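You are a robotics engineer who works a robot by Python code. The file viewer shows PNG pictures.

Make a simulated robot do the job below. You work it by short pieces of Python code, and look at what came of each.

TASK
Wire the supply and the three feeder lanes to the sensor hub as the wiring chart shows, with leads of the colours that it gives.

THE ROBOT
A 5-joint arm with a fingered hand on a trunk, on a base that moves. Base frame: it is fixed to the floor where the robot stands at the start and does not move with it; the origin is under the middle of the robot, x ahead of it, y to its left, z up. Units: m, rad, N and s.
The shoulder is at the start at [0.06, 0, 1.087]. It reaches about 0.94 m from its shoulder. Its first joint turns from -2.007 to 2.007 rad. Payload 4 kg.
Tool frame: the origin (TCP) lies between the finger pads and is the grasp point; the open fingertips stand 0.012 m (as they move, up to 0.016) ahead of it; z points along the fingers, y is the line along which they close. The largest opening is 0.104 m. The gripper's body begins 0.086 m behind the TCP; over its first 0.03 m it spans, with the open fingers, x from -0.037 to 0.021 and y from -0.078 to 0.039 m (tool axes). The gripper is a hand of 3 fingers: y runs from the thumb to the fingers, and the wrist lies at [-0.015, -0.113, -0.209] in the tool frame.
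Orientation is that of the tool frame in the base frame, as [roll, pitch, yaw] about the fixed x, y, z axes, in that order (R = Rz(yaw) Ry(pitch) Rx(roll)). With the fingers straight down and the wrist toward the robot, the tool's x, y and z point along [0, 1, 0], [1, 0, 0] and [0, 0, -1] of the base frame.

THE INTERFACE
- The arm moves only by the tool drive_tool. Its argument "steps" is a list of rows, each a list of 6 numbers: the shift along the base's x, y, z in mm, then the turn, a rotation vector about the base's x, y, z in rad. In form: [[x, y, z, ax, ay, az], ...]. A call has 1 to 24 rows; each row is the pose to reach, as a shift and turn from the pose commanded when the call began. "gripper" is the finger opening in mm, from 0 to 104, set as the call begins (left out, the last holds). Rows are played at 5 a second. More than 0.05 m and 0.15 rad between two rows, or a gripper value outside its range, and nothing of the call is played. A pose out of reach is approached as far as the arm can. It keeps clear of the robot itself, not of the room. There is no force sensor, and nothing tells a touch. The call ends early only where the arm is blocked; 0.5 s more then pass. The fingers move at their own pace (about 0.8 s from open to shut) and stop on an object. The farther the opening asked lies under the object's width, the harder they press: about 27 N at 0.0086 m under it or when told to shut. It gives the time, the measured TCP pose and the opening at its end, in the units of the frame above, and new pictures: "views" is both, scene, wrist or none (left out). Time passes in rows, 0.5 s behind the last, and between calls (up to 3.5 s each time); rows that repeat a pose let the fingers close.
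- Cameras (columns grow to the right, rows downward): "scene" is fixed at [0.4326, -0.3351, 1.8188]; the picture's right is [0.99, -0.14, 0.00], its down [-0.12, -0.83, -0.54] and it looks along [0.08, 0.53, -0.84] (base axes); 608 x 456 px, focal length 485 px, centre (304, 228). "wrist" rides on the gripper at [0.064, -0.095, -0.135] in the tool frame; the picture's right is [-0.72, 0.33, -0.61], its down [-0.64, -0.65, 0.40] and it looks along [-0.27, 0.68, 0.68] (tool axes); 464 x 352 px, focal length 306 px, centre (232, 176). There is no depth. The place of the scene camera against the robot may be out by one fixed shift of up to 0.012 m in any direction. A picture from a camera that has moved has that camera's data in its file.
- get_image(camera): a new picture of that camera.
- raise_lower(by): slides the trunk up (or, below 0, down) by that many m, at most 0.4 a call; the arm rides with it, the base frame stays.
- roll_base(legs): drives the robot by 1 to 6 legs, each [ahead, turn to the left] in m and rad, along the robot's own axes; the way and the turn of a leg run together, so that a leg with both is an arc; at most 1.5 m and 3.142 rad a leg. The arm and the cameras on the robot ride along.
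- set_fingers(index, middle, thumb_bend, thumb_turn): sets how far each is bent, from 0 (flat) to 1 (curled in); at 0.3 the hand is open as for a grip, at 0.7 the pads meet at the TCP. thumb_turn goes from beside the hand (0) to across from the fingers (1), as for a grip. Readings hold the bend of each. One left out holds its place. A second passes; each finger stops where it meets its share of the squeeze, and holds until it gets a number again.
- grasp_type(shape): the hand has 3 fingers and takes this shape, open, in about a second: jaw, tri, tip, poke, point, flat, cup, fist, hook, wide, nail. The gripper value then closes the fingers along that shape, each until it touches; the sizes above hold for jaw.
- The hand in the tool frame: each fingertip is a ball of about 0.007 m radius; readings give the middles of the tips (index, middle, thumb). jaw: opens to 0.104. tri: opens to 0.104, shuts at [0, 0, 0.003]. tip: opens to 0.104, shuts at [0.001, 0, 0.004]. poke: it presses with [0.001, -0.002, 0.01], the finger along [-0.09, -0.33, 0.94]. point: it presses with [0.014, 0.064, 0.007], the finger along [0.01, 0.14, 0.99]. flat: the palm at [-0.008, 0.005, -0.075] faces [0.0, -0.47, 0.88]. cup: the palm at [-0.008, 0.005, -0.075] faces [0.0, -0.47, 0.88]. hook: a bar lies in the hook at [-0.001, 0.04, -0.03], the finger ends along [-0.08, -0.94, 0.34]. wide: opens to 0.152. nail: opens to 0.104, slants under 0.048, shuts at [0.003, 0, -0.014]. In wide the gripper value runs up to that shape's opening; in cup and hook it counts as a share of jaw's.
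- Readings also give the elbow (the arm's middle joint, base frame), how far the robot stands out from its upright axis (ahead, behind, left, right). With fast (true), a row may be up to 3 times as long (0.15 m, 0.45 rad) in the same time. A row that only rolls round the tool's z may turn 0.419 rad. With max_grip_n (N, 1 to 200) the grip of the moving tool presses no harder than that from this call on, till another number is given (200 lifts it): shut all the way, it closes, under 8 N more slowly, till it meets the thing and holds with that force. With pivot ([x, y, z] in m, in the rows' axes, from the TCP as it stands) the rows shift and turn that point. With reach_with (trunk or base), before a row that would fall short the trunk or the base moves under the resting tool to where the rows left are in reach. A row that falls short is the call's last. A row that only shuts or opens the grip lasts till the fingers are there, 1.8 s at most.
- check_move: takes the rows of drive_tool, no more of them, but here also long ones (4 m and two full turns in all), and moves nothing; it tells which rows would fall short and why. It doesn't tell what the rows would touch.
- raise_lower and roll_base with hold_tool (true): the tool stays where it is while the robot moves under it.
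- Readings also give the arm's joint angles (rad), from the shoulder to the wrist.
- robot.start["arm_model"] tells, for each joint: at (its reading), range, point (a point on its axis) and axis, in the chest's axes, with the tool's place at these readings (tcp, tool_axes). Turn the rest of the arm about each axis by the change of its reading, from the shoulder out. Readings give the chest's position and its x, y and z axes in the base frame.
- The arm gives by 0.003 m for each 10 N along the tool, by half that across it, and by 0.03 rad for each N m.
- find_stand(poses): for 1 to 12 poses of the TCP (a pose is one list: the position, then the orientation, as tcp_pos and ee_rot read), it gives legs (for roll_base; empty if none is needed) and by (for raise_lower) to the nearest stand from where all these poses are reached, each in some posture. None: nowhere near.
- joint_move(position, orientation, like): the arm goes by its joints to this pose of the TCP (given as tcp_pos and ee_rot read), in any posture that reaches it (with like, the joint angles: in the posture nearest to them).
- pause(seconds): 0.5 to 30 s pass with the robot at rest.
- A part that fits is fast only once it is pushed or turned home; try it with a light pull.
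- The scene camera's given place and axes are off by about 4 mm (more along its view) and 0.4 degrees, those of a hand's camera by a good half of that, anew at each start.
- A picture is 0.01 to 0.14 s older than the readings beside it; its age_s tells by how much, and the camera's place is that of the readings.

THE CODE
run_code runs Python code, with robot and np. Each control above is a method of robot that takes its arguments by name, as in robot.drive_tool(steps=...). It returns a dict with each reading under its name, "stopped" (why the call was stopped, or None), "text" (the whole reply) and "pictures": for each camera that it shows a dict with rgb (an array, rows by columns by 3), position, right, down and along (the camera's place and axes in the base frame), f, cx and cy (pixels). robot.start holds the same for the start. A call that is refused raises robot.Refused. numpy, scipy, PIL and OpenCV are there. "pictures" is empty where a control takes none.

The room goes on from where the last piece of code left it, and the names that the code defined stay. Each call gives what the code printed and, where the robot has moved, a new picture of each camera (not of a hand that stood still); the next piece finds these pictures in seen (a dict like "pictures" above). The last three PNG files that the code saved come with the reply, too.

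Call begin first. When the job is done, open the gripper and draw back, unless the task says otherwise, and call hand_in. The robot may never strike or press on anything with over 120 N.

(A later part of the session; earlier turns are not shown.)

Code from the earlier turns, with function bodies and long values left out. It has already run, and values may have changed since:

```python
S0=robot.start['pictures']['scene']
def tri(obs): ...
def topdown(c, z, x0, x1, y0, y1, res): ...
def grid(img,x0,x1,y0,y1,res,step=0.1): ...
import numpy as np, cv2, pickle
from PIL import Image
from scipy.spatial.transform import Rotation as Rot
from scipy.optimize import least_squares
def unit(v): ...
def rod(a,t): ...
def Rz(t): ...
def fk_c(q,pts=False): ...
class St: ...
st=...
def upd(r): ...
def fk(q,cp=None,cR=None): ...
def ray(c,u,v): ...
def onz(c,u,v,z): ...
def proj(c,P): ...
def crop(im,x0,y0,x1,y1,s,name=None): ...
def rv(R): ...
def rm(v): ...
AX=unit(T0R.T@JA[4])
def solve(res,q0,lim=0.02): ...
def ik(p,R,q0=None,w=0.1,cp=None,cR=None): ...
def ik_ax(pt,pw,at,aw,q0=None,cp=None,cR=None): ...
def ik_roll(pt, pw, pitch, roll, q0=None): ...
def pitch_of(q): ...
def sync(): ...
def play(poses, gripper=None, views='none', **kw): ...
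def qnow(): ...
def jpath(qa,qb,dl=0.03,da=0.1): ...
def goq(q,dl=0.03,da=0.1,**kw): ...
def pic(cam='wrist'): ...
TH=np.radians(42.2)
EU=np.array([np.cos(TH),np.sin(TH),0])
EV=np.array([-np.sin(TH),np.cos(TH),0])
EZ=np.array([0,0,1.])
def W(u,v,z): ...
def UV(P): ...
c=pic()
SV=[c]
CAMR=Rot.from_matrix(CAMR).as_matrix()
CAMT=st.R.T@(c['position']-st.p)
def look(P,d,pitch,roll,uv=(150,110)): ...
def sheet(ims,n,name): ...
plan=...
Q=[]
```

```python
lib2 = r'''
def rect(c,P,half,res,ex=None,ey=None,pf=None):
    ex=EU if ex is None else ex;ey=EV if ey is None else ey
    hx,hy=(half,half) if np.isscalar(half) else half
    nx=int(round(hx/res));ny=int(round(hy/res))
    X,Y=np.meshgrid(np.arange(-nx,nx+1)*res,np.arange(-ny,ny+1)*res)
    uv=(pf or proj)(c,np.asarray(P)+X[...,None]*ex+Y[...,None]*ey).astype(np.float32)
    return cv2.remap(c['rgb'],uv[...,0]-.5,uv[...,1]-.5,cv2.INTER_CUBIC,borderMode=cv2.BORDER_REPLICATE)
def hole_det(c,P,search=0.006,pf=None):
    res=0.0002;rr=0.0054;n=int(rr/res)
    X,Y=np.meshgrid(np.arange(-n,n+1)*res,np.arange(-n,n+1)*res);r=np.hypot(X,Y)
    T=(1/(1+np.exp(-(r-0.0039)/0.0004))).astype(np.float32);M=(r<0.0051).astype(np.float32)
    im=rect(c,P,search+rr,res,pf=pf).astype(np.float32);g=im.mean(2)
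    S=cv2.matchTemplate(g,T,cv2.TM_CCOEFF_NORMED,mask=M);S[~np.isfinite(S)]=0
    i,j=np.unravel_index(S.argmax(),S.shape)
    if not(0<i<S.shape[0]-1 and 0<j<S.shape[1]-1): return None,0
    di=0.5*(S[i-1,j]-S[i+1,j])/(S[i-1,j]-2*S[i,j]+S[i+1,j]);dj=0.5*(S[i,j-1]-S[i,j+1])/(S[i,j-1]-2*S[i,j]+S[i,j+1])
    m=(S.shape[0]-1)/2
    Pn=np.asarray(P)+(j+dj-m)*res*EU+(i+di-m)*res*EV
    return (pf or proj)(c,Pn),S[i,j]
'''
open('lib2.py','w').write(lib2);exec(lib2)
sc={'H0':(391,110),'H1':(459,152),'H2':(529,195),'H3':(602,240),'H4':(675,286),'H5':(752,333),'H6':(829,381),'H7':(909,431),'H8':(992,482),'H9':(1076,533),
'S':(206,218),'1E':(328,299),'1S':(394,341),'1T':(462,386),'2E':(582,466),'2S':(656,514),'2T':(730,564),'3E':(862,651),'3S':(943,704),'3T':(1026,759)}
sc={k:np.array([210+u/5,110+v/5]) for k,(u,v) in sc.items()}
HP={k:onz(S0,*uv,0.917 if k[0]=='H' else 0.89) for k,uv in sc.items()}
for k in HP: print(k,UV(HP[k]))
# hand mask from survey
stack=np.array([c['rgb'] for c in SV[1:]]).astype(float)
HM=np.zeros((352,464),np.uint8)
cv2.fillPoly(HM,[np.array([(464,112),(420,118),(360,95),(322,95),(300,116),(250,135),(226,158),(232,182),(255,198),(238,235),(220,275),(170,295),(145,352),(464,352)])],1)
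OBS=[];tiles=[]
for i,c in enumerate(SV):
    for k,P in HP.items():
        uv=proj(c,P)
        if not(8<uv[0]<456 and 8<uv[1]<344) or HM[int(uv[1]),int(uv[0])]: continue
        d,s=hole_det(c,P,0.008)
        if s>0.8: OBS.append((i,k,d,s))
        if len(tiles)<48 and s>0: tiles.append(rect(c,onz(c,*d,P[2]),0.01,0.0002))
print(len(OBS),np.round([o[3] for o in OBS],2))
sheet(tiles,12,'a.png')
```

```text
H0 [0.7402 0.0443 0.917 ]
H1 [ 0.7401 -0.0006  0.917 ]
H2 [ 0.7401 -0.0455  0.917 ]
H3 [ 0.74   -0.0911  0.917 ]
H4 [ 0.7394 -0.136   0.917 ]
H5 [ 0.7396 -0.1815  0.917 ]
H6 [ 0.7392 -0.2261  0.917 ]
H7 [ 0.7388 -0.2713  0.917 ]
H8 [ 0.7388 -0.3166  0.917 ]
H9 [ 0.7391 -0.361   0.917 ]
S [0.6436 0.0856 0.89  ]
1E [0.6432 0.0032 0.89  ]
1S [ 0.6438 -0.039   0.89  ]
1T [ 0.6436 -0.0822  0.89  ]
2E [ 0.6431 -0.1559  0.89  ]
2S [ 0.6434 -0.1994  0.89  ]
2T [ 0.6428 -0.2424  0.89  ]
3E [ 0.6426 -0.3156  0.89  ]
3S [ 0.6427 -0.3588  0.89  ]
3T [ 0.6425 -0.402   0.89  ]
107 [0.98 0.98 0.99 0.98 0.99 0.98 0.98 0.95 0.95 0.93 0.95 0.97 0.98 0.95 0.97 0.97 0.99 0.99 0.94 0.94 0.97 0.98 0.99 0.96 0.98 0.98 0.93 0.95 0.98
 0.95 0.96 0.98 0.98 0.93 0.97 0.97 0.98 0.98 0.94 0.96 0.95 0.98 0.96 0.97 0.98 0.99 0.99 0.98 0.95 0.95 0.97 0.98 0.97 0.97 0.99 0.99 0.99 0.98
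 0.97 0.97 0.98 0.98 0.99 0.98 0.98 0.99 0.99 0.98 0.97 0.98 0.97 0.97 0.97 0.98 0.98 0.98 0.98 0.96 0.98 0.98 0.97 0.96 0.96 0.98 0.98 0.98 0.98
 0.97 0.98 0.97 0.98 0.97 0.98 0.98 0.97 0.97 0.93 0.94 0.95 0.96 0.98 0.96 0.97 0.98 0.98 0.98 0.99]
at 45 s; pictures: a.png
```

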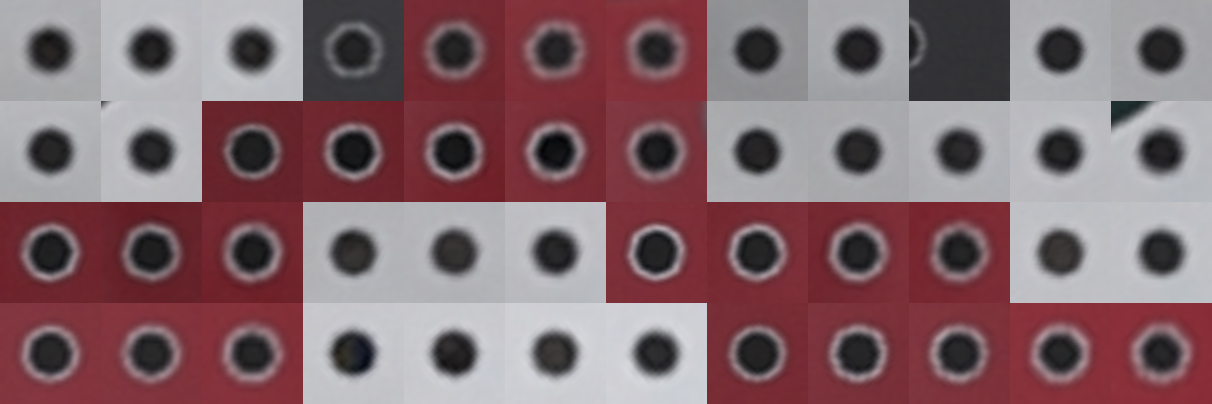

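```python
keys=list(HP)
def pj(cp,cR,P,k1=0,f=306.2):
    d=(np.asarray(P)-cp)@cR;x=d[...,:2]/d[...,2:3]
    return np.array([232,176])+f*x*(1+k1*(x**2).sum(-1,keepdims=True))
def ba(use='meas',sp=0.0007,sr=0.002,free_k=True):
    n=len(SV)
    def unpack(x):
        return x[:3],x[3:6],x[6],x[7],x[8:68].reshape(20,3),x[68:].reshape(n,6)
    def res(x):
        dt,dr,k1,df,H,D=unpack(x);out=[]
        cams=[]
        for i,c in enumerate(SV):
            p,R=(c['p'],c['R']) if use=='meas' else (c['Cp'],c['CR'])
            p=p+D[i,:3];R=rm(D[i,3:])@R
            cams.append((p+R@(CAMT+dt),R@CAMR@rm(dr)))
        for i,k,d,s in OBS: out.append((pj(*cams[i],H[keys.index(k)],k1,306.2+df)-d)/0.15)
        out+= [dt/0.003,dr/0.005,[k1/(0.1 if free_k else 1e-6),df/(3 if free_k else 1e-4)],D[:,:3].ravel()/sp,D[:,3:].ravel()/sr,(H-np.array([HP[k] for k in keys])).ravel()/0.05]
        return np.concatenate(out)
    x0=np.r_[np.zeros(8),np.array([HP[k] for k in keys]).ravel(),np.zeros(6*n)]
    s=least_squares(res,x0,x_scale='jac');dt,dr,k1,df,H,D=unpack(s.x)
    print(use,'cost',s.cost,'rms px',np.sqrt(np.mean(s.fun[:2*len(OBS)]**2))*0.15,'dt',dt,'dr',dr,k1,df)
    print('D rms',D.std(0)*1000)
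    return dt,dr,k1,df,H,D
A=ba('meas');B=ba('cmd');C=ba('cmd',free_k=False)
print(np.c_[UV(A[4]),UV(B[4]),UV(C[4])])
print(C[5]*1000)
```

```text
meas cost 20.272541657041348 rms px 0.028856621725974908 dt [-0.0013 -0.0001 -0.0009] dr [-0.0033 -0.0029  0.0006] 0.0008106841197027197 0.9520736139838952
D rms [0.3273 0.7698 0.3815 0.8802 0.4978 1.1433]
cmd cost 16.172798522175043 rms px 0.03201070828866604 dt [-0.0012  0.001   0.0007] dr [-0.0036 -0.0023  0.0018] -0.00024323422559504983 0.8252647612196654
D rms [0.2704 0.3654 0.2093 0.8365 0.7125 1.7134]
cmd cost 16.720228766132383 rms px 0.03156845919564952 dt [-0.0015  0.0016  0.001 ] dr [-0.0038 -0.0029  0.0017] -4.750906033823236e-10 1.1887082350853572e-08
D rms [0.2818 0.368  0.2237 0.8943 0.7206 1.7312]
[[ 0.7279  0.0427  0.9263  0.7292  0.0426  0.9253  0.729   0.0427  0.9256]
 [ 0.7284 -0.0023  0.9261  0.7295 -0.0024  0.9252  0.7294 -0.0024  0.9253]
 [ 0.7284 -0.0472  0.9263  0.7293 -0.0474  0.9255  0.7293 -0.0474  0.9255]
 [ 0.7287 -0.0922  0.9262  0.7293 -0.0924  0.9256  0.7293 -0.0924  0.9256]
 [ 0.7288 -0.1372  0.9263  0.7294 -0.1374  0.9256  0.7294 -0.1374  0.9256]
 [ 0.7289 -0.1822  0.9263  0.7294 -0.1824  0.9257  0.7294 -0.1824  0.9257]
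 [ 0.729  -0.2271  0.9264  0.7295 -0.2274  0.9258  0.7295 -0.2274  0.9258]
 [ 0.7292 -0.2721  0.9263  0.7296 -0.2723  0.9258  0.7296 -0.2723  0.9258]
 [ 0.7293 -0.317   0.9264  0.7297 -0.3174  0.9257  0.7298 -0.3174  0.9257]
 [ 0.7294 -0.362   0.9264  0.7298 -0.3624  0.9257  0.7299 -0.3624  0.9257]
 [ 0.6331  0.085   0.897   0.6341  0.0851  0.8962  0.634   0.0851  0.8964]
 [ 0.6333  0.0029  0.8972  0.6341  0.003   0.8965  0.6341  0.003   0.8965]
 [ 0.6335 -0.0401  0.8971  0.6343 -0.0401  0.8964  0.6342 -0.0401  0.8964]
 [ 0.6337 -0.0831  0.8972  0.6343 -0.0831  0.8965  0.6343 -0.0831  0.8965]
 [ 0.6339 -0.1571  0.8973  0.6344 -0.1571  0.8967  0.6344 -0.1571  0.8966]
 [ 0.634  -0.2     0.8974  0.6345 -0.2001  0.8967  0.6345 -0.2001  0.8967]
 [ 0.6342 -0.2429  0.8976  0.6346 -0.243   0.8969  0.6346 -0.2431  0.8969]
 [ 0.6344 -0.3169  0.8975  0.6346 -0.317   0.8969  0.6347 -0.317   0.8969]
 [ 0.6345 -0.3597  0.8978  0.6347 -0.3599  0.897   0.6347 -0.3599  0.897 ]
 [ 0.6347 -0.4028  0.8976  0.6349 -0.4031  0.8967  0.6349 -0.4031  0.8967]]
[[-0.0045 -0.3571 -0.3891 -1.6071  0.4839  1.7852]
 [-0.1582  0.7038  0.0363  0.6865  0.1177  0.6247]
 [-0.6882  0.5725  0.147   0.6832  0.7903  0.7951]
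 [-0.0237 -0.1719  0.2312 -0.4606  0.0993  2.8494]
 [-0.1395  0.076  -0.0033  0.683   0.5264 -2.0022]
 [ 0.0379 -0.375   0.2467 -1.1991 -0.6503  2.1318]
 [-0.103   0.4986 -0.2754  1.2881  0.3789 -1.4877]
 [ 0.4846 -0.0221 -0.2824  0.9308 -0.3008 -2.3144]
 [ 0.1333 -0.2223 -0.0362  0.3316 -0.3754 -1.9726]
 [ 0.3041 -0.4743  0.2988 -0.7251 -0.9113 -0.2051]
 [-0.2464 -0.1551 -0.1904  0.1276  1.7648 -1.2618]
 [ 0.2607 -0.2297  0.2696 -1.0491 -0.8911  1.5793]
 [ 0.1673  0.1845 -0.0827  0.7032 -0.3075 -1.6072]]
at 45 s; pictures: none, as the robot has not moved
```

```python
dt,dr,_,_,H,D=C
CAMT0,CAMR0=CAMT.copy(),CAMR.copy()
CAMT=CAMT0+dt;CAMR=CAMR0@rm(dr);HP={k:H[i] for i,k in enumerate(keys)}
def setcam(c,p=None,R=None):
    p=c['Cp'] if p is None else p;R=c['CR'] if R is None else R
    M=R@CAMR;c['position']=p+R@CAMT;c['right'],c['down'],c['along']=M[:,0],M[:,1],M[:,2];return c
for i,c in enumerate(SV): setcam(c,c['Cp']+D[i,:3],rm(D[i,3:])@c['CR'])
# scene camera from the holes
ob=[]
for k in keys:
    d,s=hole_det(S0,onz(S0,*sc[k],HP[k][2]),0.003);ob.append((k,d,s))
print(np.round([o[2] for o in ob],2))
SR0=Rot.from_matrix(np.array([S0['right'],S0['down'],S0['along']]).T).as_matrix();SP0=S0['position'].copy()
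def rs(x):
    return np.concatenate([(pj(SP0+x[:3],SR0@rm(x[3:]),HP[k],0,484.9)-[232,176]+[304,228]-d)/0.1 for k,d,s in ob if s>0.7]+[x[:3]/0.01,x[3:]/0.007])
s=least_squares(rs,np.zeros(6));print(s.x,s.cost)
SP=SP0+s.x[:3];SR=SR0@rm(s.x[3:])
def setscene(c):
    c=dict(c);c['position']=SP;c['right'],c['down'],c['along']=SR[:,0],SR[:,1],SR[:,2];return c
S0c=setscene(S0)
q,e=ik_roll(np.zeros(3),W(0.45,-0.2,1.2),0.6,0.0);goq(q,gripper=17)
tgt=SP+SR[:,2]*0.36+SR[:,0]*0.03
q,e=ik_ax(np.zeros(3),tgt,np.array([1,0,0]),-SR[:,2],q0=np.array([0.4,0.2,1.8,-0.8,1.5]));print(q,e,fk(q),pitch_of(q))
```

```text
[0.95 0.96 0.96 0.95 0.95 0.95 0.96 0.96 0.96 0.96 0.87 0.86 0.85 0.86 0.86 0.88 0.86 0.91 0.88 0.89]
[-0.0061 -0.0068  0.0095 -0.0013 -0.0001 -0.0042] 12.441177996893634
[ 0.3743 -0.2942  2.4444 -0.6513  2.1539] 0.05582050084126484 (array([ 0.5216, -0.1582,  1.5067]), array([[-0.2569,  0.3443,  0.903 ],
       [-0.4906, -0.8515,  0.1851],
       [ 0.8326, -0.3955,  0.3877]])) 1.6426994708984162
at 50 s; pictures: scene, wrist
```

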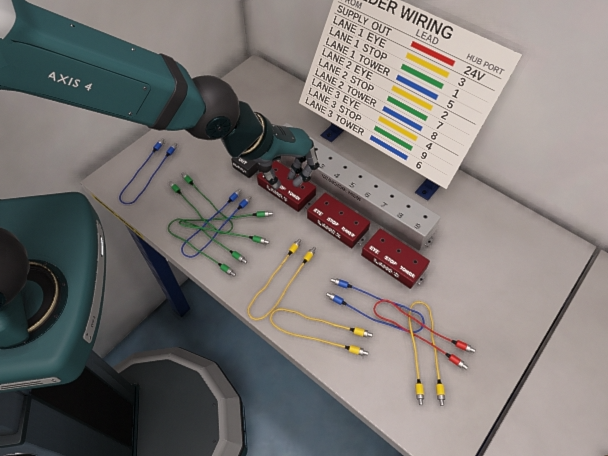

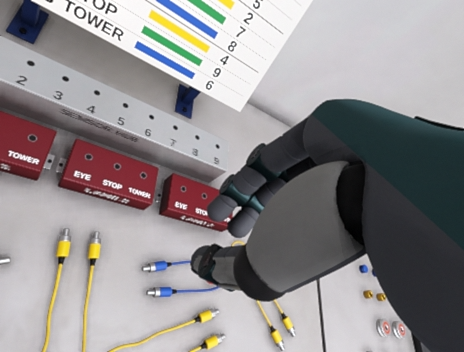

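```python
tgt=SP+SR[:,2]*0.42+SR[:,0]*0.14+SR[:,1]*(-0.02)
q,e=ik_ax(np.zeros(3),tgt,np.array([1,0,0]),-unit(tgt-SP),q0=np.array([0.3,0.2,1.8,-0.8,1.5]));print(q,e,fk(q),pitch_of(q))
goq(q);robot.pause(seconds=0.5)
h1=setscene(pic('scene'));print(proj(h1,st.Cp))
def handview(h,ex,ey):
    im=rect(h,h['Cp']+h['CR']@np.array([0,-0.03,-0.09]),(0.15,0.13),0.0004,h['CR']@ex,h['CR']@ey)
    return im
im=handview(h1,np.array([0,0,1.]),np.array([0,-1.,0]))
Image.fromarray(im).save('a.png')
```

```text
[ 0.2565  0.1056  2.2978 -1.1486  2.1921] 8.896583354124535e-11 (array([ 0.6002, -0.1208,  1.4858]), array([[-0.3919,  0.5283,  0.7532],
       [-0.499 , -0.8099,  0.3084],
       [ 0.7729, -0.255 ,  0.581 ]])) 1.8867775406968568
[465.6333 204.9095]
at 57 s; pictures: scene, wrist, a.png
```

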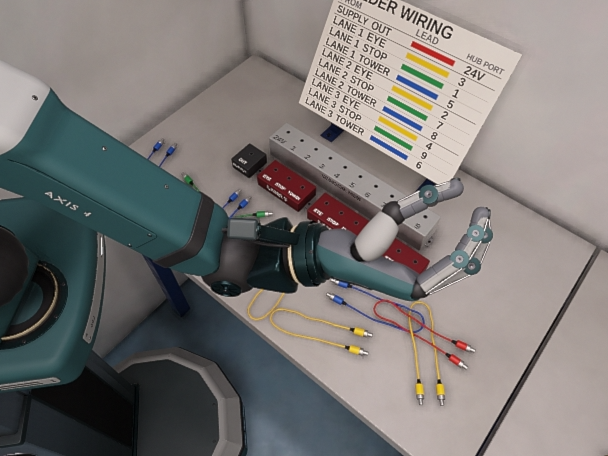

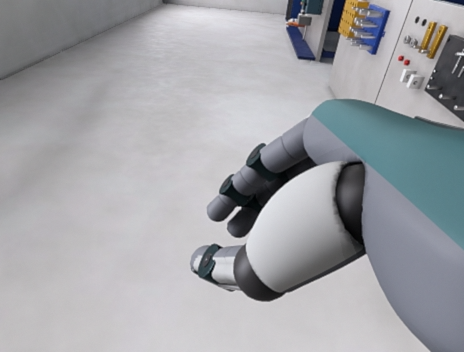

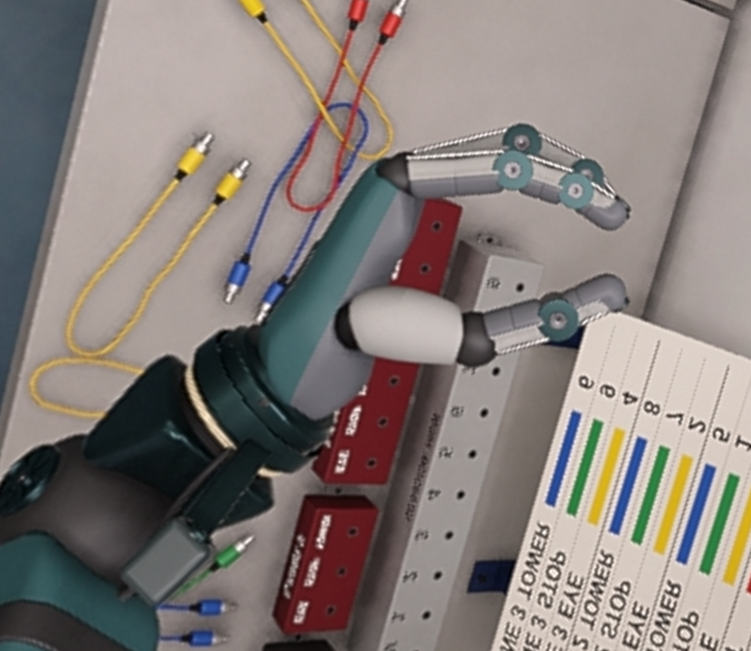

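```python
q,e=ik_roll(np.zeros(3),W(0.45,-0.2,1.2),0.6,0.0);goq(q)
PV=[]
for (u,v,d,pi,ro) in [(0.53,-0.17,0.24,0.1,0.0),(0.52,-0.3,0.26,0.2,0.0),(0.52,-0.47,0.3,0.35,0.0),(0.48,-0.55,0.32,0.4,0.0),(0.44,0.04,0.28,0,0.0),(0.47,0.27,0.3,0,0.0)]:
    q,e=look(W(u,v,0.87),d,pi,ro,uv=(130,140));p,R=fk(q);print(q,round(e,4),UV(p))
    assert p[2]>0.93
    goq(q);robot.pause(seconds=0.5);PV.append(setcam(pic()))
sheet([c['rgb'] for c in PV],3,'a.png')
```

```text
[-0.2978  0.8723  1.7629  0.4065  0.    ] 0.0 [ 0.4831 -0.2294  0.9453]
[-0.0702  0.8387  1.7587  0.3443 -0.    ] 0.0 [ 0.4512 -0.3408  0.9627]
[0.142  0.8486 1.6191 0.3239 0.    ] 0.0 [ 0.4251 -0.4751  0.9947]
[0.2656 0.8303 1.6074 0.3039 0.    ] 0.0 [ 0.3768 -0.5319  1.01  ]
[-0.7105  0.6621  2.0559  0.4236 -0.    ] 0.0 [ 0.4279 -0.0352  0.9866]
[-1.1928  0.849   1.5638  0.7289  0.    ] 0.0 [0.4942 0.1968 1.0065]
at 81 s; pictures: scene, wrist, a.png
```

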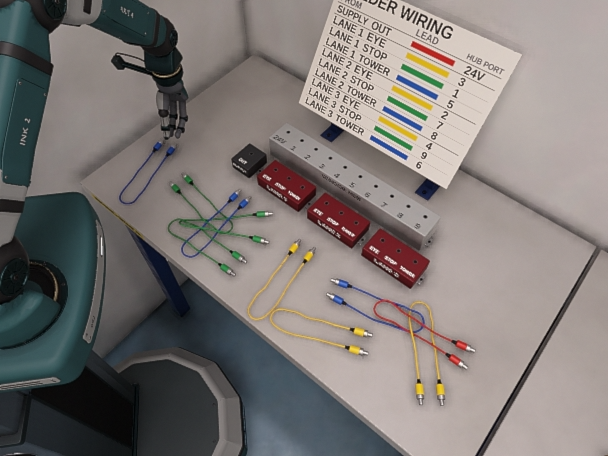

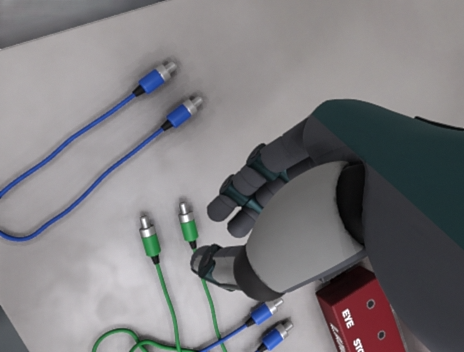

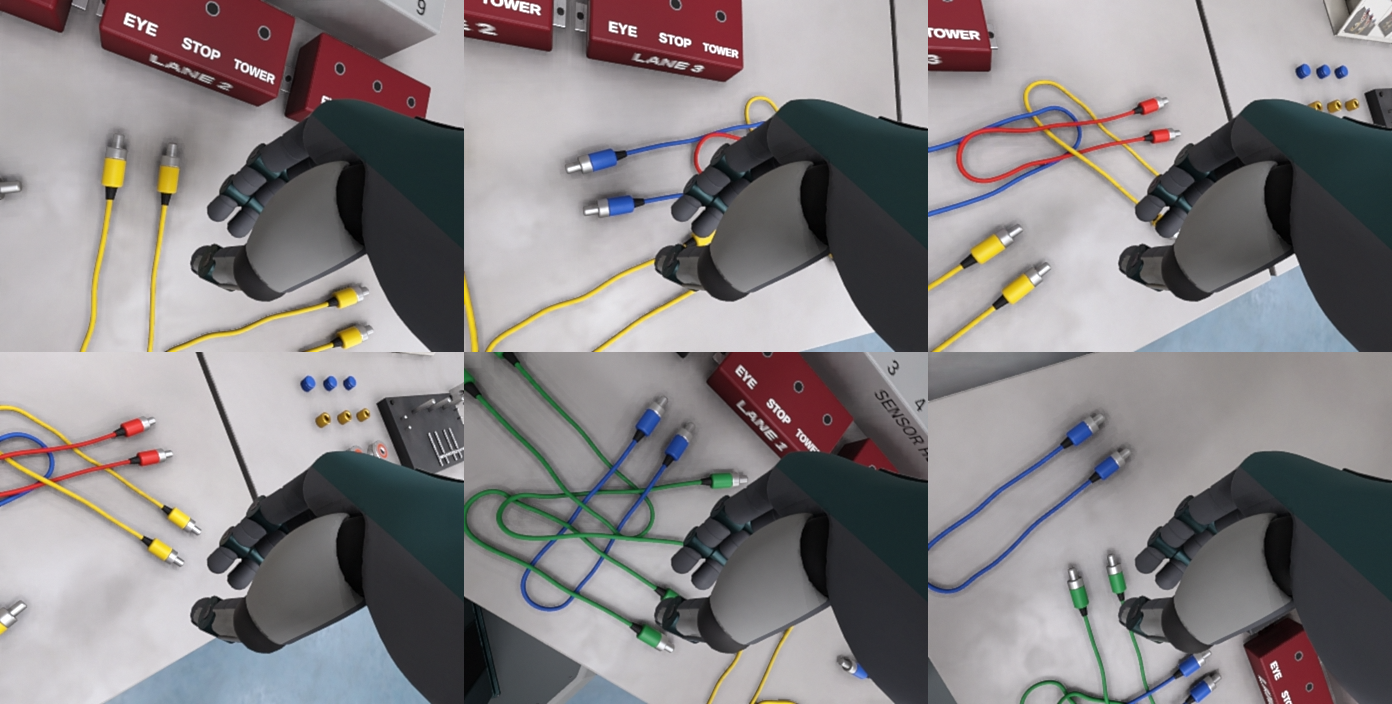

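```python
def cmask(rgb,col):
    a=rgb.astype(np.float32);R,G,B=a[...,0],a[...,1],a[...,2];m=a.max(-1)+20
    return {'y':(np.minimum(R,G)-B)/m,'g':(G-np.maximum(R,B))/m,'b':(B-np.maximum(R,G))/m,'r':(R-np.maximum(G,B))/m}[col]
def blob(c,u,v,col,rad=22,op=4):
    s=4;x0,y0=int(u-rad),int(v-rad)
    m=cv2.resize(cmask(c['rgb'][y0:y0+2*rad,x0:x0+2*rad],col),None,fx=s,fy=s,interpolation=cv2.INTER_CUBIC)
    b=(m>0.5*np.percentile(m[m>0.1],75)).astype(np.uint8);b=cv2.morphologyEx(b,cv2.MORPH_OPEN,cv2.getStructuringElement(cv2.MORPH_ELLIPSE,(2*op*2+1,)*2))
    n,L,S,Ce=cv2.connectedComponentsWithStats(b);i=1+np.argmin(np.linalg.norm(Ce[1:]-rad*s,axis=1))
    return (Ce[i]+0.5)/s+[x0,y0]
ob=[(PV[0],*blob(PV[0],114,173,'y')),(SV[3],*blob(SV[3],56,266,'y')),(SV[2],*blob(SV[2],140,279,'y')),(SV[10],*blob(SV[10],108,257,'y'))]
Pc,e=tri(ob);print(UV(Pc),e)
ob=[(PV[1],*blob(PV[1],138,160,'b')),(SV[4],*blob(SV[4],127,278,'b')),(SV[5],*blob(SV[5],60,274,'b')),(SV[11],*blob(SV[11],134,259,'b'))]
Pb,e=tri(ob);print(UV(Pb),e)
d=unit(onz(PV[0],118,135,Pc[2])-onz(PV[0],111,197,Pc[2]));print(UV(d))
o=PV[0]['position'];side=unit(np.cross(d,Pc-o))
im=rect(PV[0],Pc,(0.05,0.015),0.0001,d,side)
for k in range(-50,51,5): cv2.line(im,(500+k*10,0),(500+k*10,15 if k%10 else 30),(255,0,0),1)
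d2=unit(onz(PV[1],104,168,Pb[2])-onz(PV[1],160,155,Pb[2]));side=unit(np.cross(d2,Pb-PV[1]['position']))
im2=rect(PV[1],Pb,(0.05,0.015),0.0001,d2,side)
print(unit(Pc-o)@d,unit(Pb-PV[1]['position'])@d2)
Image.fromarray(np.vstack([im,im2])).save('a.png')
crop(PV[4]['rgb'],0,60,240,280,4,'b.png');crop(PV[2]['rgb'],10,65,210,205,4,'c.png')
```

```text
[ 0.5023 -0.1651  0.8703] [array([-0.8038,  1.3554]), array([-0.5353, -0.3847]), array([ 0.4729, -0.6137]), array([ 0.7217, -0.0465])]
[ 0.5047 -0.3076  0.871 ] [array([-0.057 , -0.3829]), array([0.064 , 0.5941]), array([0.5745, 0.0275]), array([-0.5322, -0.2744])]
[0.9885 0.1512 0.    ]
0.00812438036055065 -0.16088748957662616
at 81 s; pictures: a.png, b.png, c.png
```

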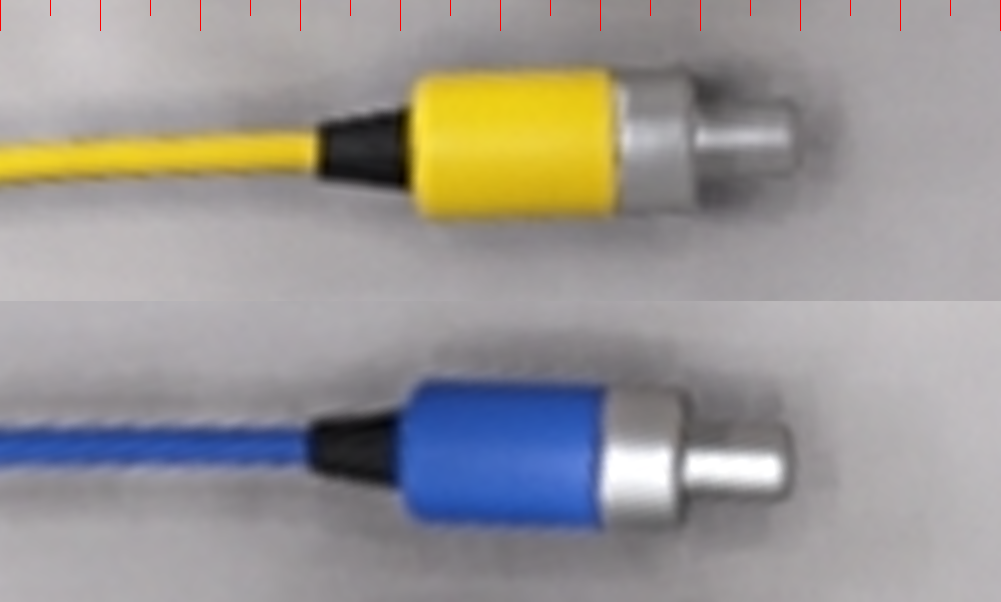

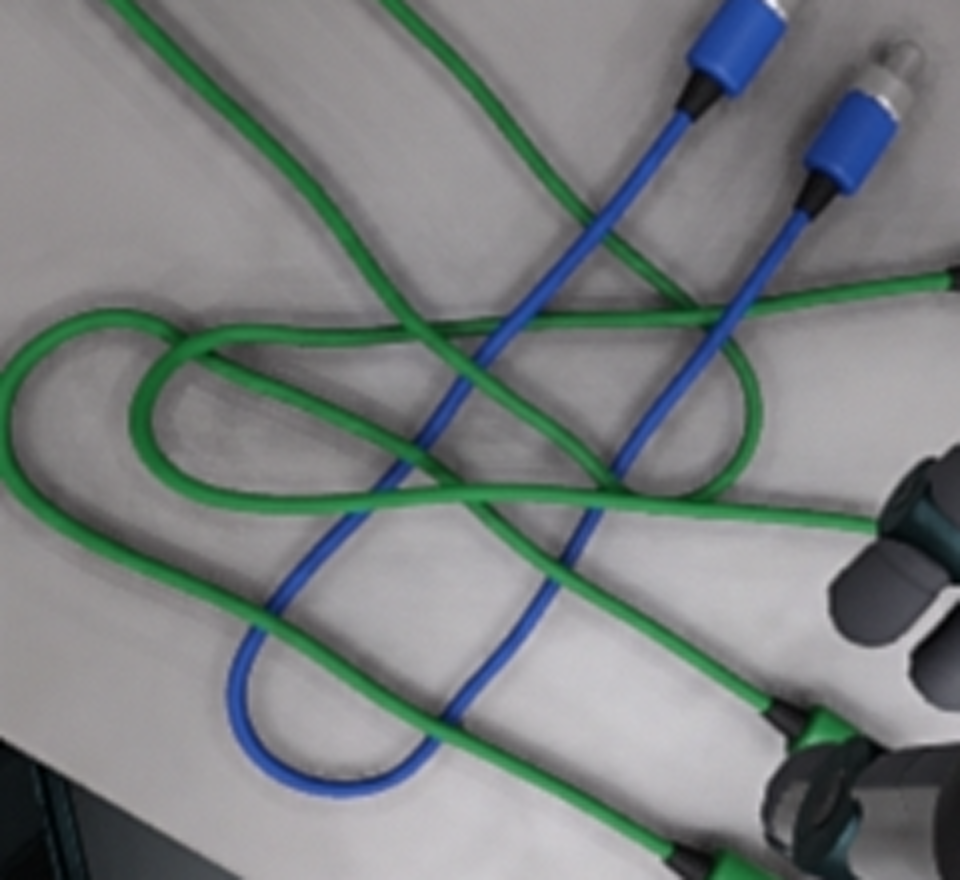

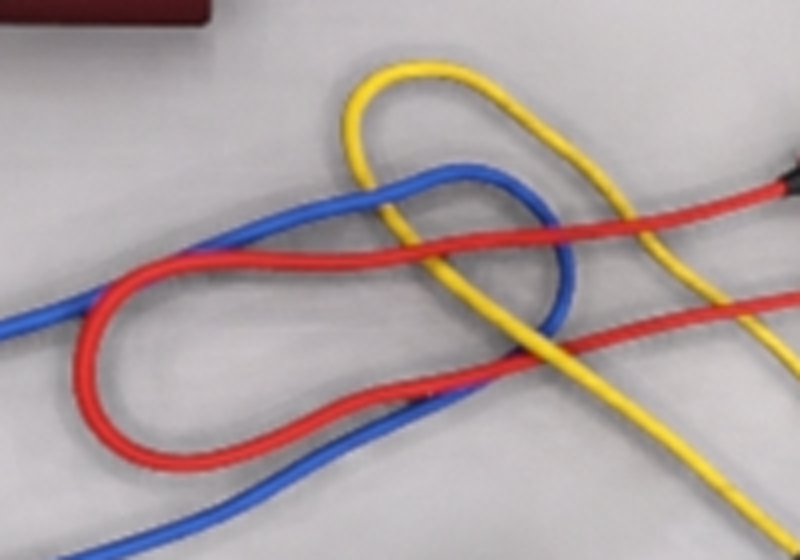

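```python
def tmap(c,z,u0,u1,v0,v1,res,step=0.05,lines=True):
    # picture up = +U, right = -V
    im=rect(c,W((u0+u1)/2,(v0+v1)/2,z),((v1-v0)/2,(u1-u0)/2),res,-EV,-EU).copy()
    for u in np.arange(np.ceil(u0/step)*step,u1,step):
        y=int(round((u1-u)/res));cv2.line(im,(0,y),(im.shape[1] if lines else 12,y),(0,255,255),1);cv2.putText(im,f'{u:.2f}',(2,y-2),0,0.4,(255,255,255),1)
    for v in np.arange(np.ceil(v0/step)*step,v1,step):
        x=int(round((v1-v)/res));cv2.line(im,(x,0),(x,im.shape[0] if lines else 12),(0,255,255),1);cv2.putText(im,f'{v:.2f}',(x+2,22),0,0.4,(255,255,255),1)
    return im
Image.fromarray(np.vstack([tmap(SV[8],0.8966,0.58,0.68,-0.2,0.15,0.00035),tmap(SV[8],0.9256,0.68,0.78,-0.2,0.15,0.00035)])).save('a.png')
Image.fromarray(tmap(S0c,0.8635,0.25,1.0,-0.8,0.45,0.001,0.1)).save('b.png')
def tproj(P): return pj(CAMT,CAMR,P)
c=PV[2];im=crop(c['rgb'],170,170,290,300,7)
for P in [(0.0062,0.0158,0.0038),(-0.0111,0.0158,0.0038),(0,-0.0162,0.0033)]:
    uv=tproj(P);rr=306.2*0.007/np.linalg.norm(np.array(P)-CAMT)
    cv2.circle(im,tuple(((uv-[170,170])*7).astype(int)),int(rr*7),(255,0,0),1)
Image.fromarray(im).save('c.png')
```

```text
at 81 s; pictures: a.png, b.png, c.png
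```

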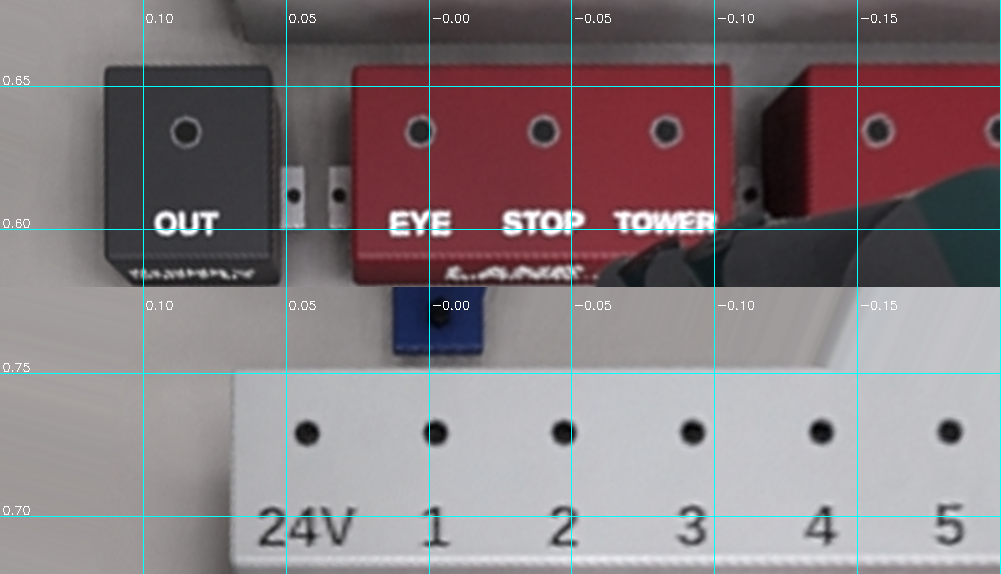

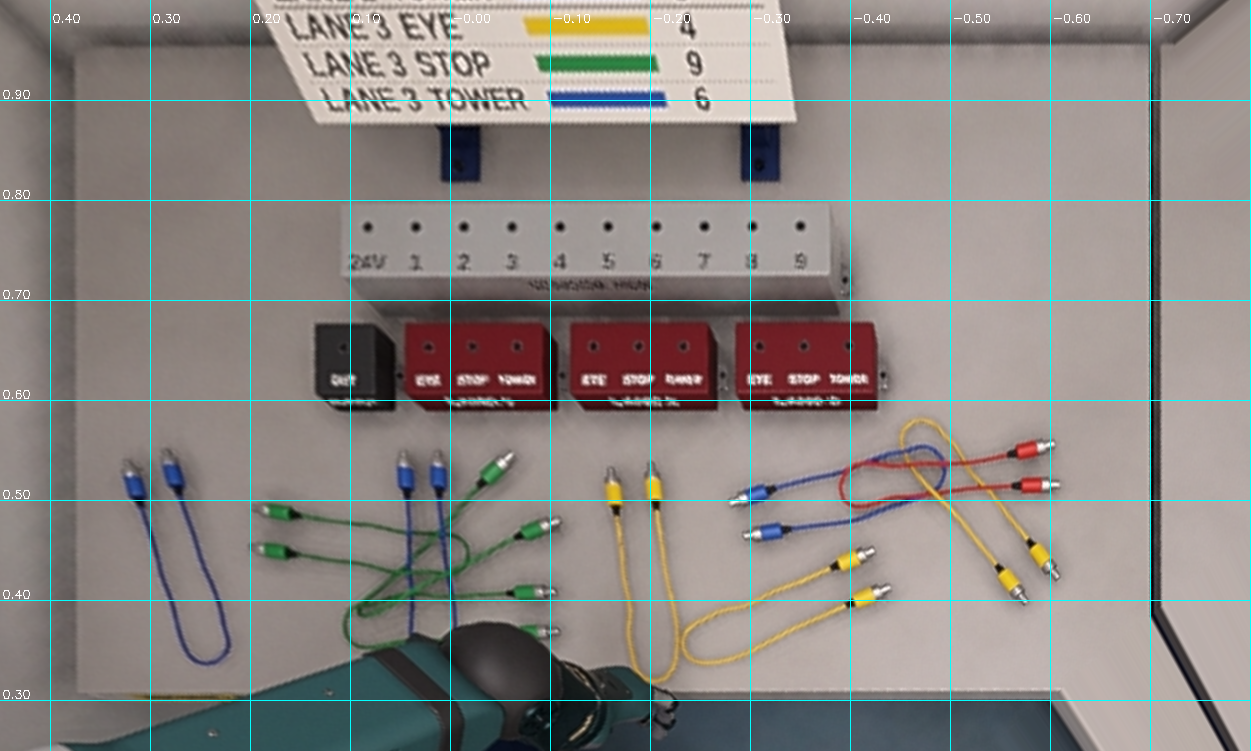

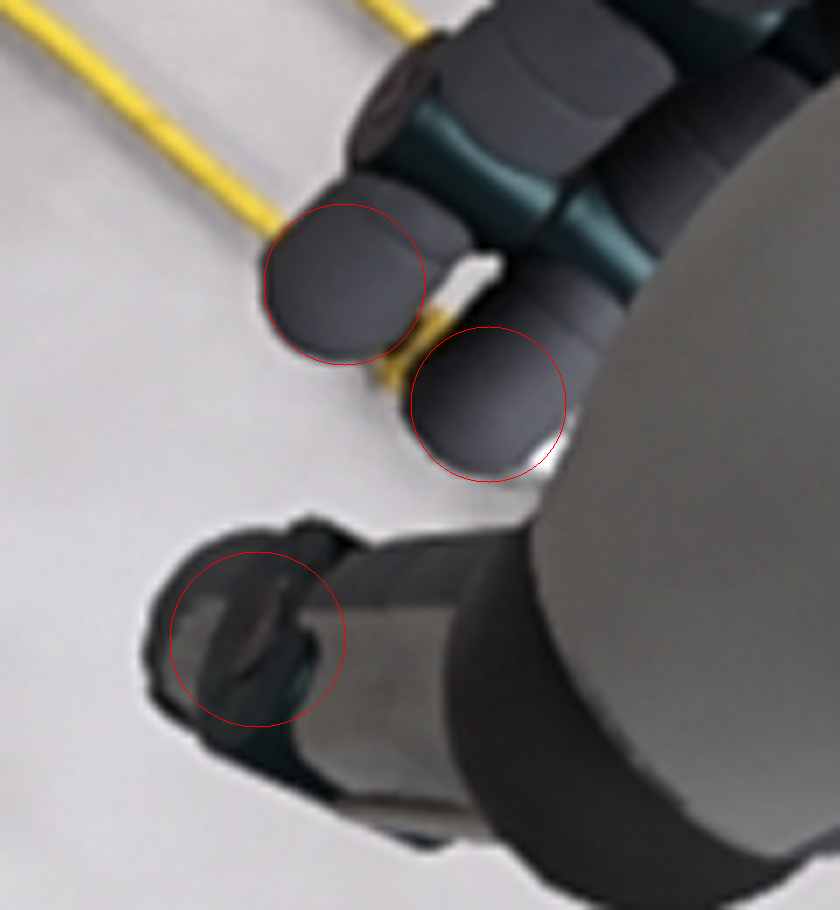

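```python
RV=[]
q=qnow();q[1:4]=[0.1,2.1,0.55];goq(q);print(UV(st.p))
for q1,q6,q7 in [(-1.3,0.45,0),(0.0,0.45,0),(0.8,0.45,0),(1.6,0.45,0)]:
    q=np.array([q1,0.1,2.1,q6,q7]);goq(q,dl=0.045,da=0.14);robot.pause(seconds=0.5);RV.append(setcam(pic()))
sheet([c['rgb'] for c in RV],2,'a.png')
```

```text
[0.4304 0.1653 1.209 ]
at 96 s; pictures: scene, wrist, a.png
```

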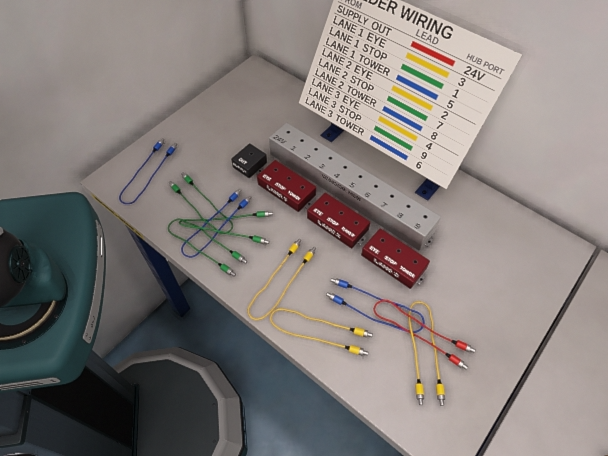

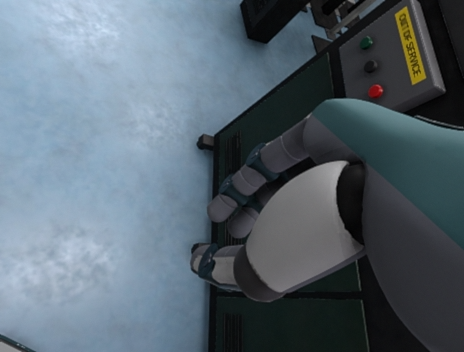

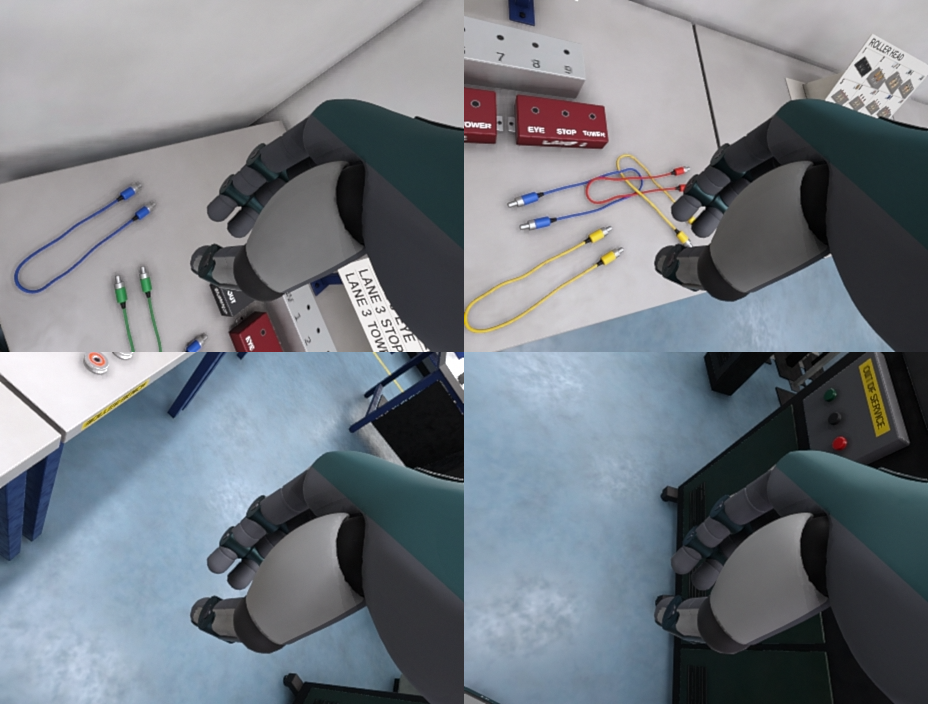

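```python
for n,c,uv in [('foot',RV[3],(205,143)),('side',RV[3],(209,345)),('end',RV[3],(320,55)),('foot3',RV[2],(292,330)),('leg',RV[2],(10,205)),('leg2',RV[2],(32,185)),('leg3',RV[2],(172,62)),('cart',RV[2],(352,78))]:
    print(n,UV(onz(c,*uv,0.0)))
print('leftleg',UV(onz(S0c,183,313,0)),'wallfoot',UV(onz(S0c,140,325,0)),UV(onz(S0c,105,360,0)),UV(onz(S0c,165,305,0)))
print('cam',UV(RV[3]['position']))
for z in [0.6,0.8,0.9,1.0]: print(z,UV(onz(RV[3],376,92,z)),UV(onz(RV[3],330,50,z)))
print('chart',UV(tri([(S0c,447.5,188.5),(SV[3],372,38)])[0]),tri([(S0c,447.5,188.5),(SV[3],372,38),(SV[10],329,93)]))
print('base',[UV(onz(S0c,*uv,0.2)) for uv in [(172,347),(218,366),(243,400),(247,445)]])
q=np.array([0.0,0.1,2.1,0.45,0]);goq(q,dl=0.045,da=0.14)
```

```text
foot [-1.0614 -0.9676  0.    ]
side [-0.878   0.0236  0.    ]
end [-2.4362 -1.8613  0.    ]
foot3 [-1.0666 -0.9605  0.    ]
leg [ 0.3613 -0.644   0.    ]
leg2 [ 0.3644 -0.7462  0.    ]
leg3 [ 0.3771 -1.7412  0.    ]
cart [-0.7809 -3.2795  0.    ]
leftleg [0.3663 0.3202 0.    ] wallfoot [0.2225 0.4135 0.    ] [0.0457 0.4066 0.    ] [0.3432 0.4021 0.    ]
cam [-0.1686 -0.3751  1.3644]
0.6 [-1.884 -1.067  0.6  ] [-1.5432 -1.2624  0.6   ]
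0.8 [-1.4352 -0.886   0.8   ] [-1.1835 -1.0303  0.8   ]
0.9 [-1.2108 -0.7955  0.9   ] [-1.0037 -0.9142  0.9   ]
1.0 [-0.9864 -0.705   1.    ] [-0.8239 -0.7981  1.    ]
chart [ 0.7798 -0.3719  0.9887] (array([0.8283, 0.2492, 0.9871]), [array([ 0.1476, -0.1398]), array([-1.4361,  0.0765]), array([0.7347, 0.1599])])
base [array([0.226 , 0.1624, 0.2   ]), array([ 0.2806, -0.0062,  0.2   ]), array([ 0.2539, -0.1477,  0.2   ]), array([ 0.1638, -0.2504,  0.2   ])]
at 100 s; pictures: scene, wrist
```

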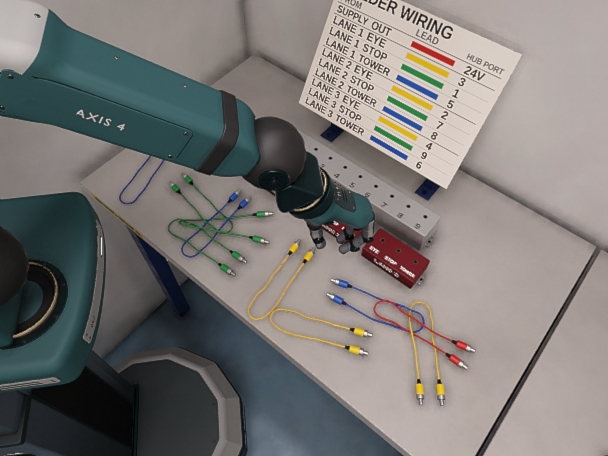

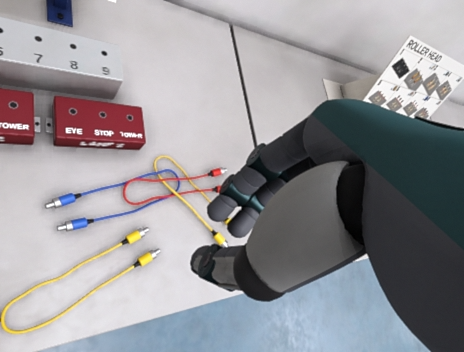

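```python
lib3 = r'''
ZT=0.8635;ZP=ZT+0.00725
WR=np.array([-0.015,-0.113,-0.209])
def seg(a,b,ra,rb,n):
    a=np.array(a);b=np.array(b);return [np.r_[a+(b-a)*k/(n-1),ra+(rb-ra)*k/(n-1)] for k in range(n)]
def hand_spheres(gap=0.0145):
    d=(gap-0.017)/2;S={}
    S['tips']=np.array([[.0062,.0158+d,.0038,.007],[-.0111,.0158+d,.0038,.007],[0,-.0165-d,.0033,.008]])
    S['fing']=np.array(seg((.007,.024+d*.8,-.010),(.009,.032+d*.5,-.035),.009,.009,4)+seg((.009,.032+d*.5,-.035),(.013,.031,-.082),.009,.01,5)
      +seg((-.011,.030+d*.8,-.005),(-.011,.044+d*.5,-.031),.009,.009,4)+seg((-.011,.044+d*.5,-.031),(-.012,.036,-.08),.009,.01,5))
    S['thumb']=np.array(seg((0.001,-.028-d*.8,-.017),(0.004,-.035-d*.5,-.049),.0105,.012,4)+seg((0.004,-.035-d*.5,-.055),(0.008,-.029,-.1),.015,.015,4))
    S['palm']=np.array(seg((.008,.028,-.085),(.003,-.04,-.125),.016,.02,5)+seg((-.02,.028,-.085),(-.02,-.04,-.125),.016,.02,5))
    S['wrist']=np.array(seg((-.015,-.06,-.138),WR,.037,.047,4))
    S['cam']=np.array([[.067,-.102,-.143,.021],[.07,-.11,-.152,.021],[.045,-.08,-.145,.012]])
    return S
BOX={'S':(0.591,0.657,0.056,0.113,0.8966),'L1':(0.591,0.657,-0.106,0.027,0.8966),'L2':(0.591,0.657,-0.266,-0.133,0.8966),'L3':(0.591,0.657,-0.426,-0.293,0.8966),'HUB':(0.685,0.752,-0.389,0.069,0.9256)}
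if 'DONE' not in globals(): DONE={}
def clear(p,R,gap=0.0145,skip=(),loose=(),verbose=False):
    out=[]
    for n,S in hand_spheres(gap).items():
        C=UV(p+S[:,:3]@R.T);r=S[:,3]
        def add(o,d): out.append((round(float((d-r).min()*1000),1),n,o))
        add('table',np.hypot(np.maximum(0.305-C[:,0],0),np.maximum(C[:,2]-ZT,0))+np.minimum(C[:,2]-ZT,0)*(C[:,0]>0.305))
        for b,(u0,u1,v0,v1,z) in BOX.items():
            D=np.maximum([u0,v0,0]-C,C-[u1,v1,z]);add(b,np.linalg.norm(np.maximum(D,0),axis=1)+np.minimum(D.max(1),0))
        D=np.maximum([0.778,-0.375,0.98]-C,C-[1,0.1,1.5]);add('chart',np.linalg.norm(np.maximum(D,0),axis=1)+np.minimum(D.max(1),0))
        add('wall',0.40-C[:,1])
        for k in DONE:
            if k in skip: continue
            h=UV(HP[k]);rr=np.hypot(C[:,0]-h[0],C[:,1]-h[1])
            add('plug'+k,np.minimum(np.hypot(np.maximum(rr-0.00725,0),np.maximum(C[:,2]-h[2]-0.028,0))+np.minimum(rr-0.00725,0)*(C[:,2]<h[2]+0.028),np.hypot(np.maximum(rr-0.003,0),np.maximum(C[:,2]-h[2]-0.038,0))))
        for i,(c,d) in enumerate(loose):
            X=p+S[:,:3]@R.T-c;s=np.clip(X@d,-0.008,0.022);add('loose%d'%i,np.linalg.norm(X-s[:,None]*d,axis=1)-0.00725)
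    out.sort();return out[:5]
def dirv(deg): return np.cos(np.radians(deg))*EU+np.sin(np.radians(deg))*EV
def ang(v): return np.degrees(np.arctan2(v@EV,v@EU))
def grasp_pose(c,d,t,rho,s0=0.0005,dz=0.0,dy=0.0):
    t=np.radians(t);x=np.cos(t)*d+np.sin(t)*EZ;z=np.sin(t)*d-np.cos(t)*EZ
    R=rod(d,-np.radians(rho))@np.array([x,np.cross(z,x),z]).T
    nt=np.array([np.sin(t),0,-np.cos(t)]);pt=np.array([np.cos(t),0,np.sin(t)])
    T=hand_spheres(0.0145)['tips'];low=(T[:,:3]@R[2]-T[:,3]).min()
    # slide along n until the lowest tip is dz over the table
    h=(ZT+dz-low-c[2])/(R[2]@nt)
    return c+R@(nt*h+pt*s0+np.array([0,dy,0])),R
def shoulder(): return st.cp+st.cR@np.array([0.06,0,0])
def plane_err(p,R,sh=None):
    sh=shoulder() if sh is None else sh
    w=(p+R@WR-sh)[:2];a=(R@AX)[:2];w=w/np.linalg.norm(w);return w[0]*a[1]-w[1]*a[0]
def stand_for(p,R,su,inward=False):
    w=UV(p+R@WR);a=UV(R@AX);return w[1]+(su-w[0])*a[1]/a[0],ang(R@AX*(-1 if inward else 1))
def seed(p,R,cp=None,cR=None):
    cp=st.cp if cp is None else cp;cR=st.cR if cR is None else cR
    w=cR.T@(p+R@WR-cp)-[0.06,0,0];q1=-np.arctan2(w[1],w[0]);best=None
    for q7 in (-2.2,-1,0,1,2.2):
        q,e=ik(p,R,np.array([q1,0.8,1.7,0.3,q7]),cp=cp,cR=cR)
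        if best is None or e<best[1]-1e-6: best=(q,e)
    return best
'''
open('lib3.py','w').write(lib3);exec(lib3)
q=np.array([1.6,0.0,2.2,0.6,0]);goq(q,dl=0.045,da=0.14)
r=upd(robot.roll_base(legs=[[0,TH+np.pi/2]]));print(r['text']);sync()
print(UV(st.cp),np.degrees(st.base[2]-TH))
```

```text
time_s: 110.6
tcp_pos: [0.2463, 0.3126, 1.2136]
ee_rot: [-2.832, 0.0, 2.283]
finger_gap: 0.0174
shape: jaw
bend: [0.64, 0.63, 0.63, 1.0]
fingertips: [[0.0059, 0.0147, 0.0041], [-0.0111, 0.0159, 0.0041], [0.0001, -0.0171, 0.0033]]
joint angles: [1.595, 0.005, 0.0, 2.196, 0.0, 0.604, 0.002]
elbow: [-0.0109, 0.0699, 1.6232]
trunk travel left (down, up): [-0.799, 0.191]
robot x, y, heading: [-0.0002, 0.0001, 2.304]
stands out: [0.286, 0.286, 0.326, 0.459]
chest position: [0.0005, -0.0006, 1.2863]
chest axes: [[-0.6727, 0.7399, 0.0], [-0.7399, -0.6727, 0.0], [0.0001, 0.0, 1.0]]
[-0.     -0.0008  1.2863] 89.80947599814166
at 111 s; pictures: scene, wrist
```

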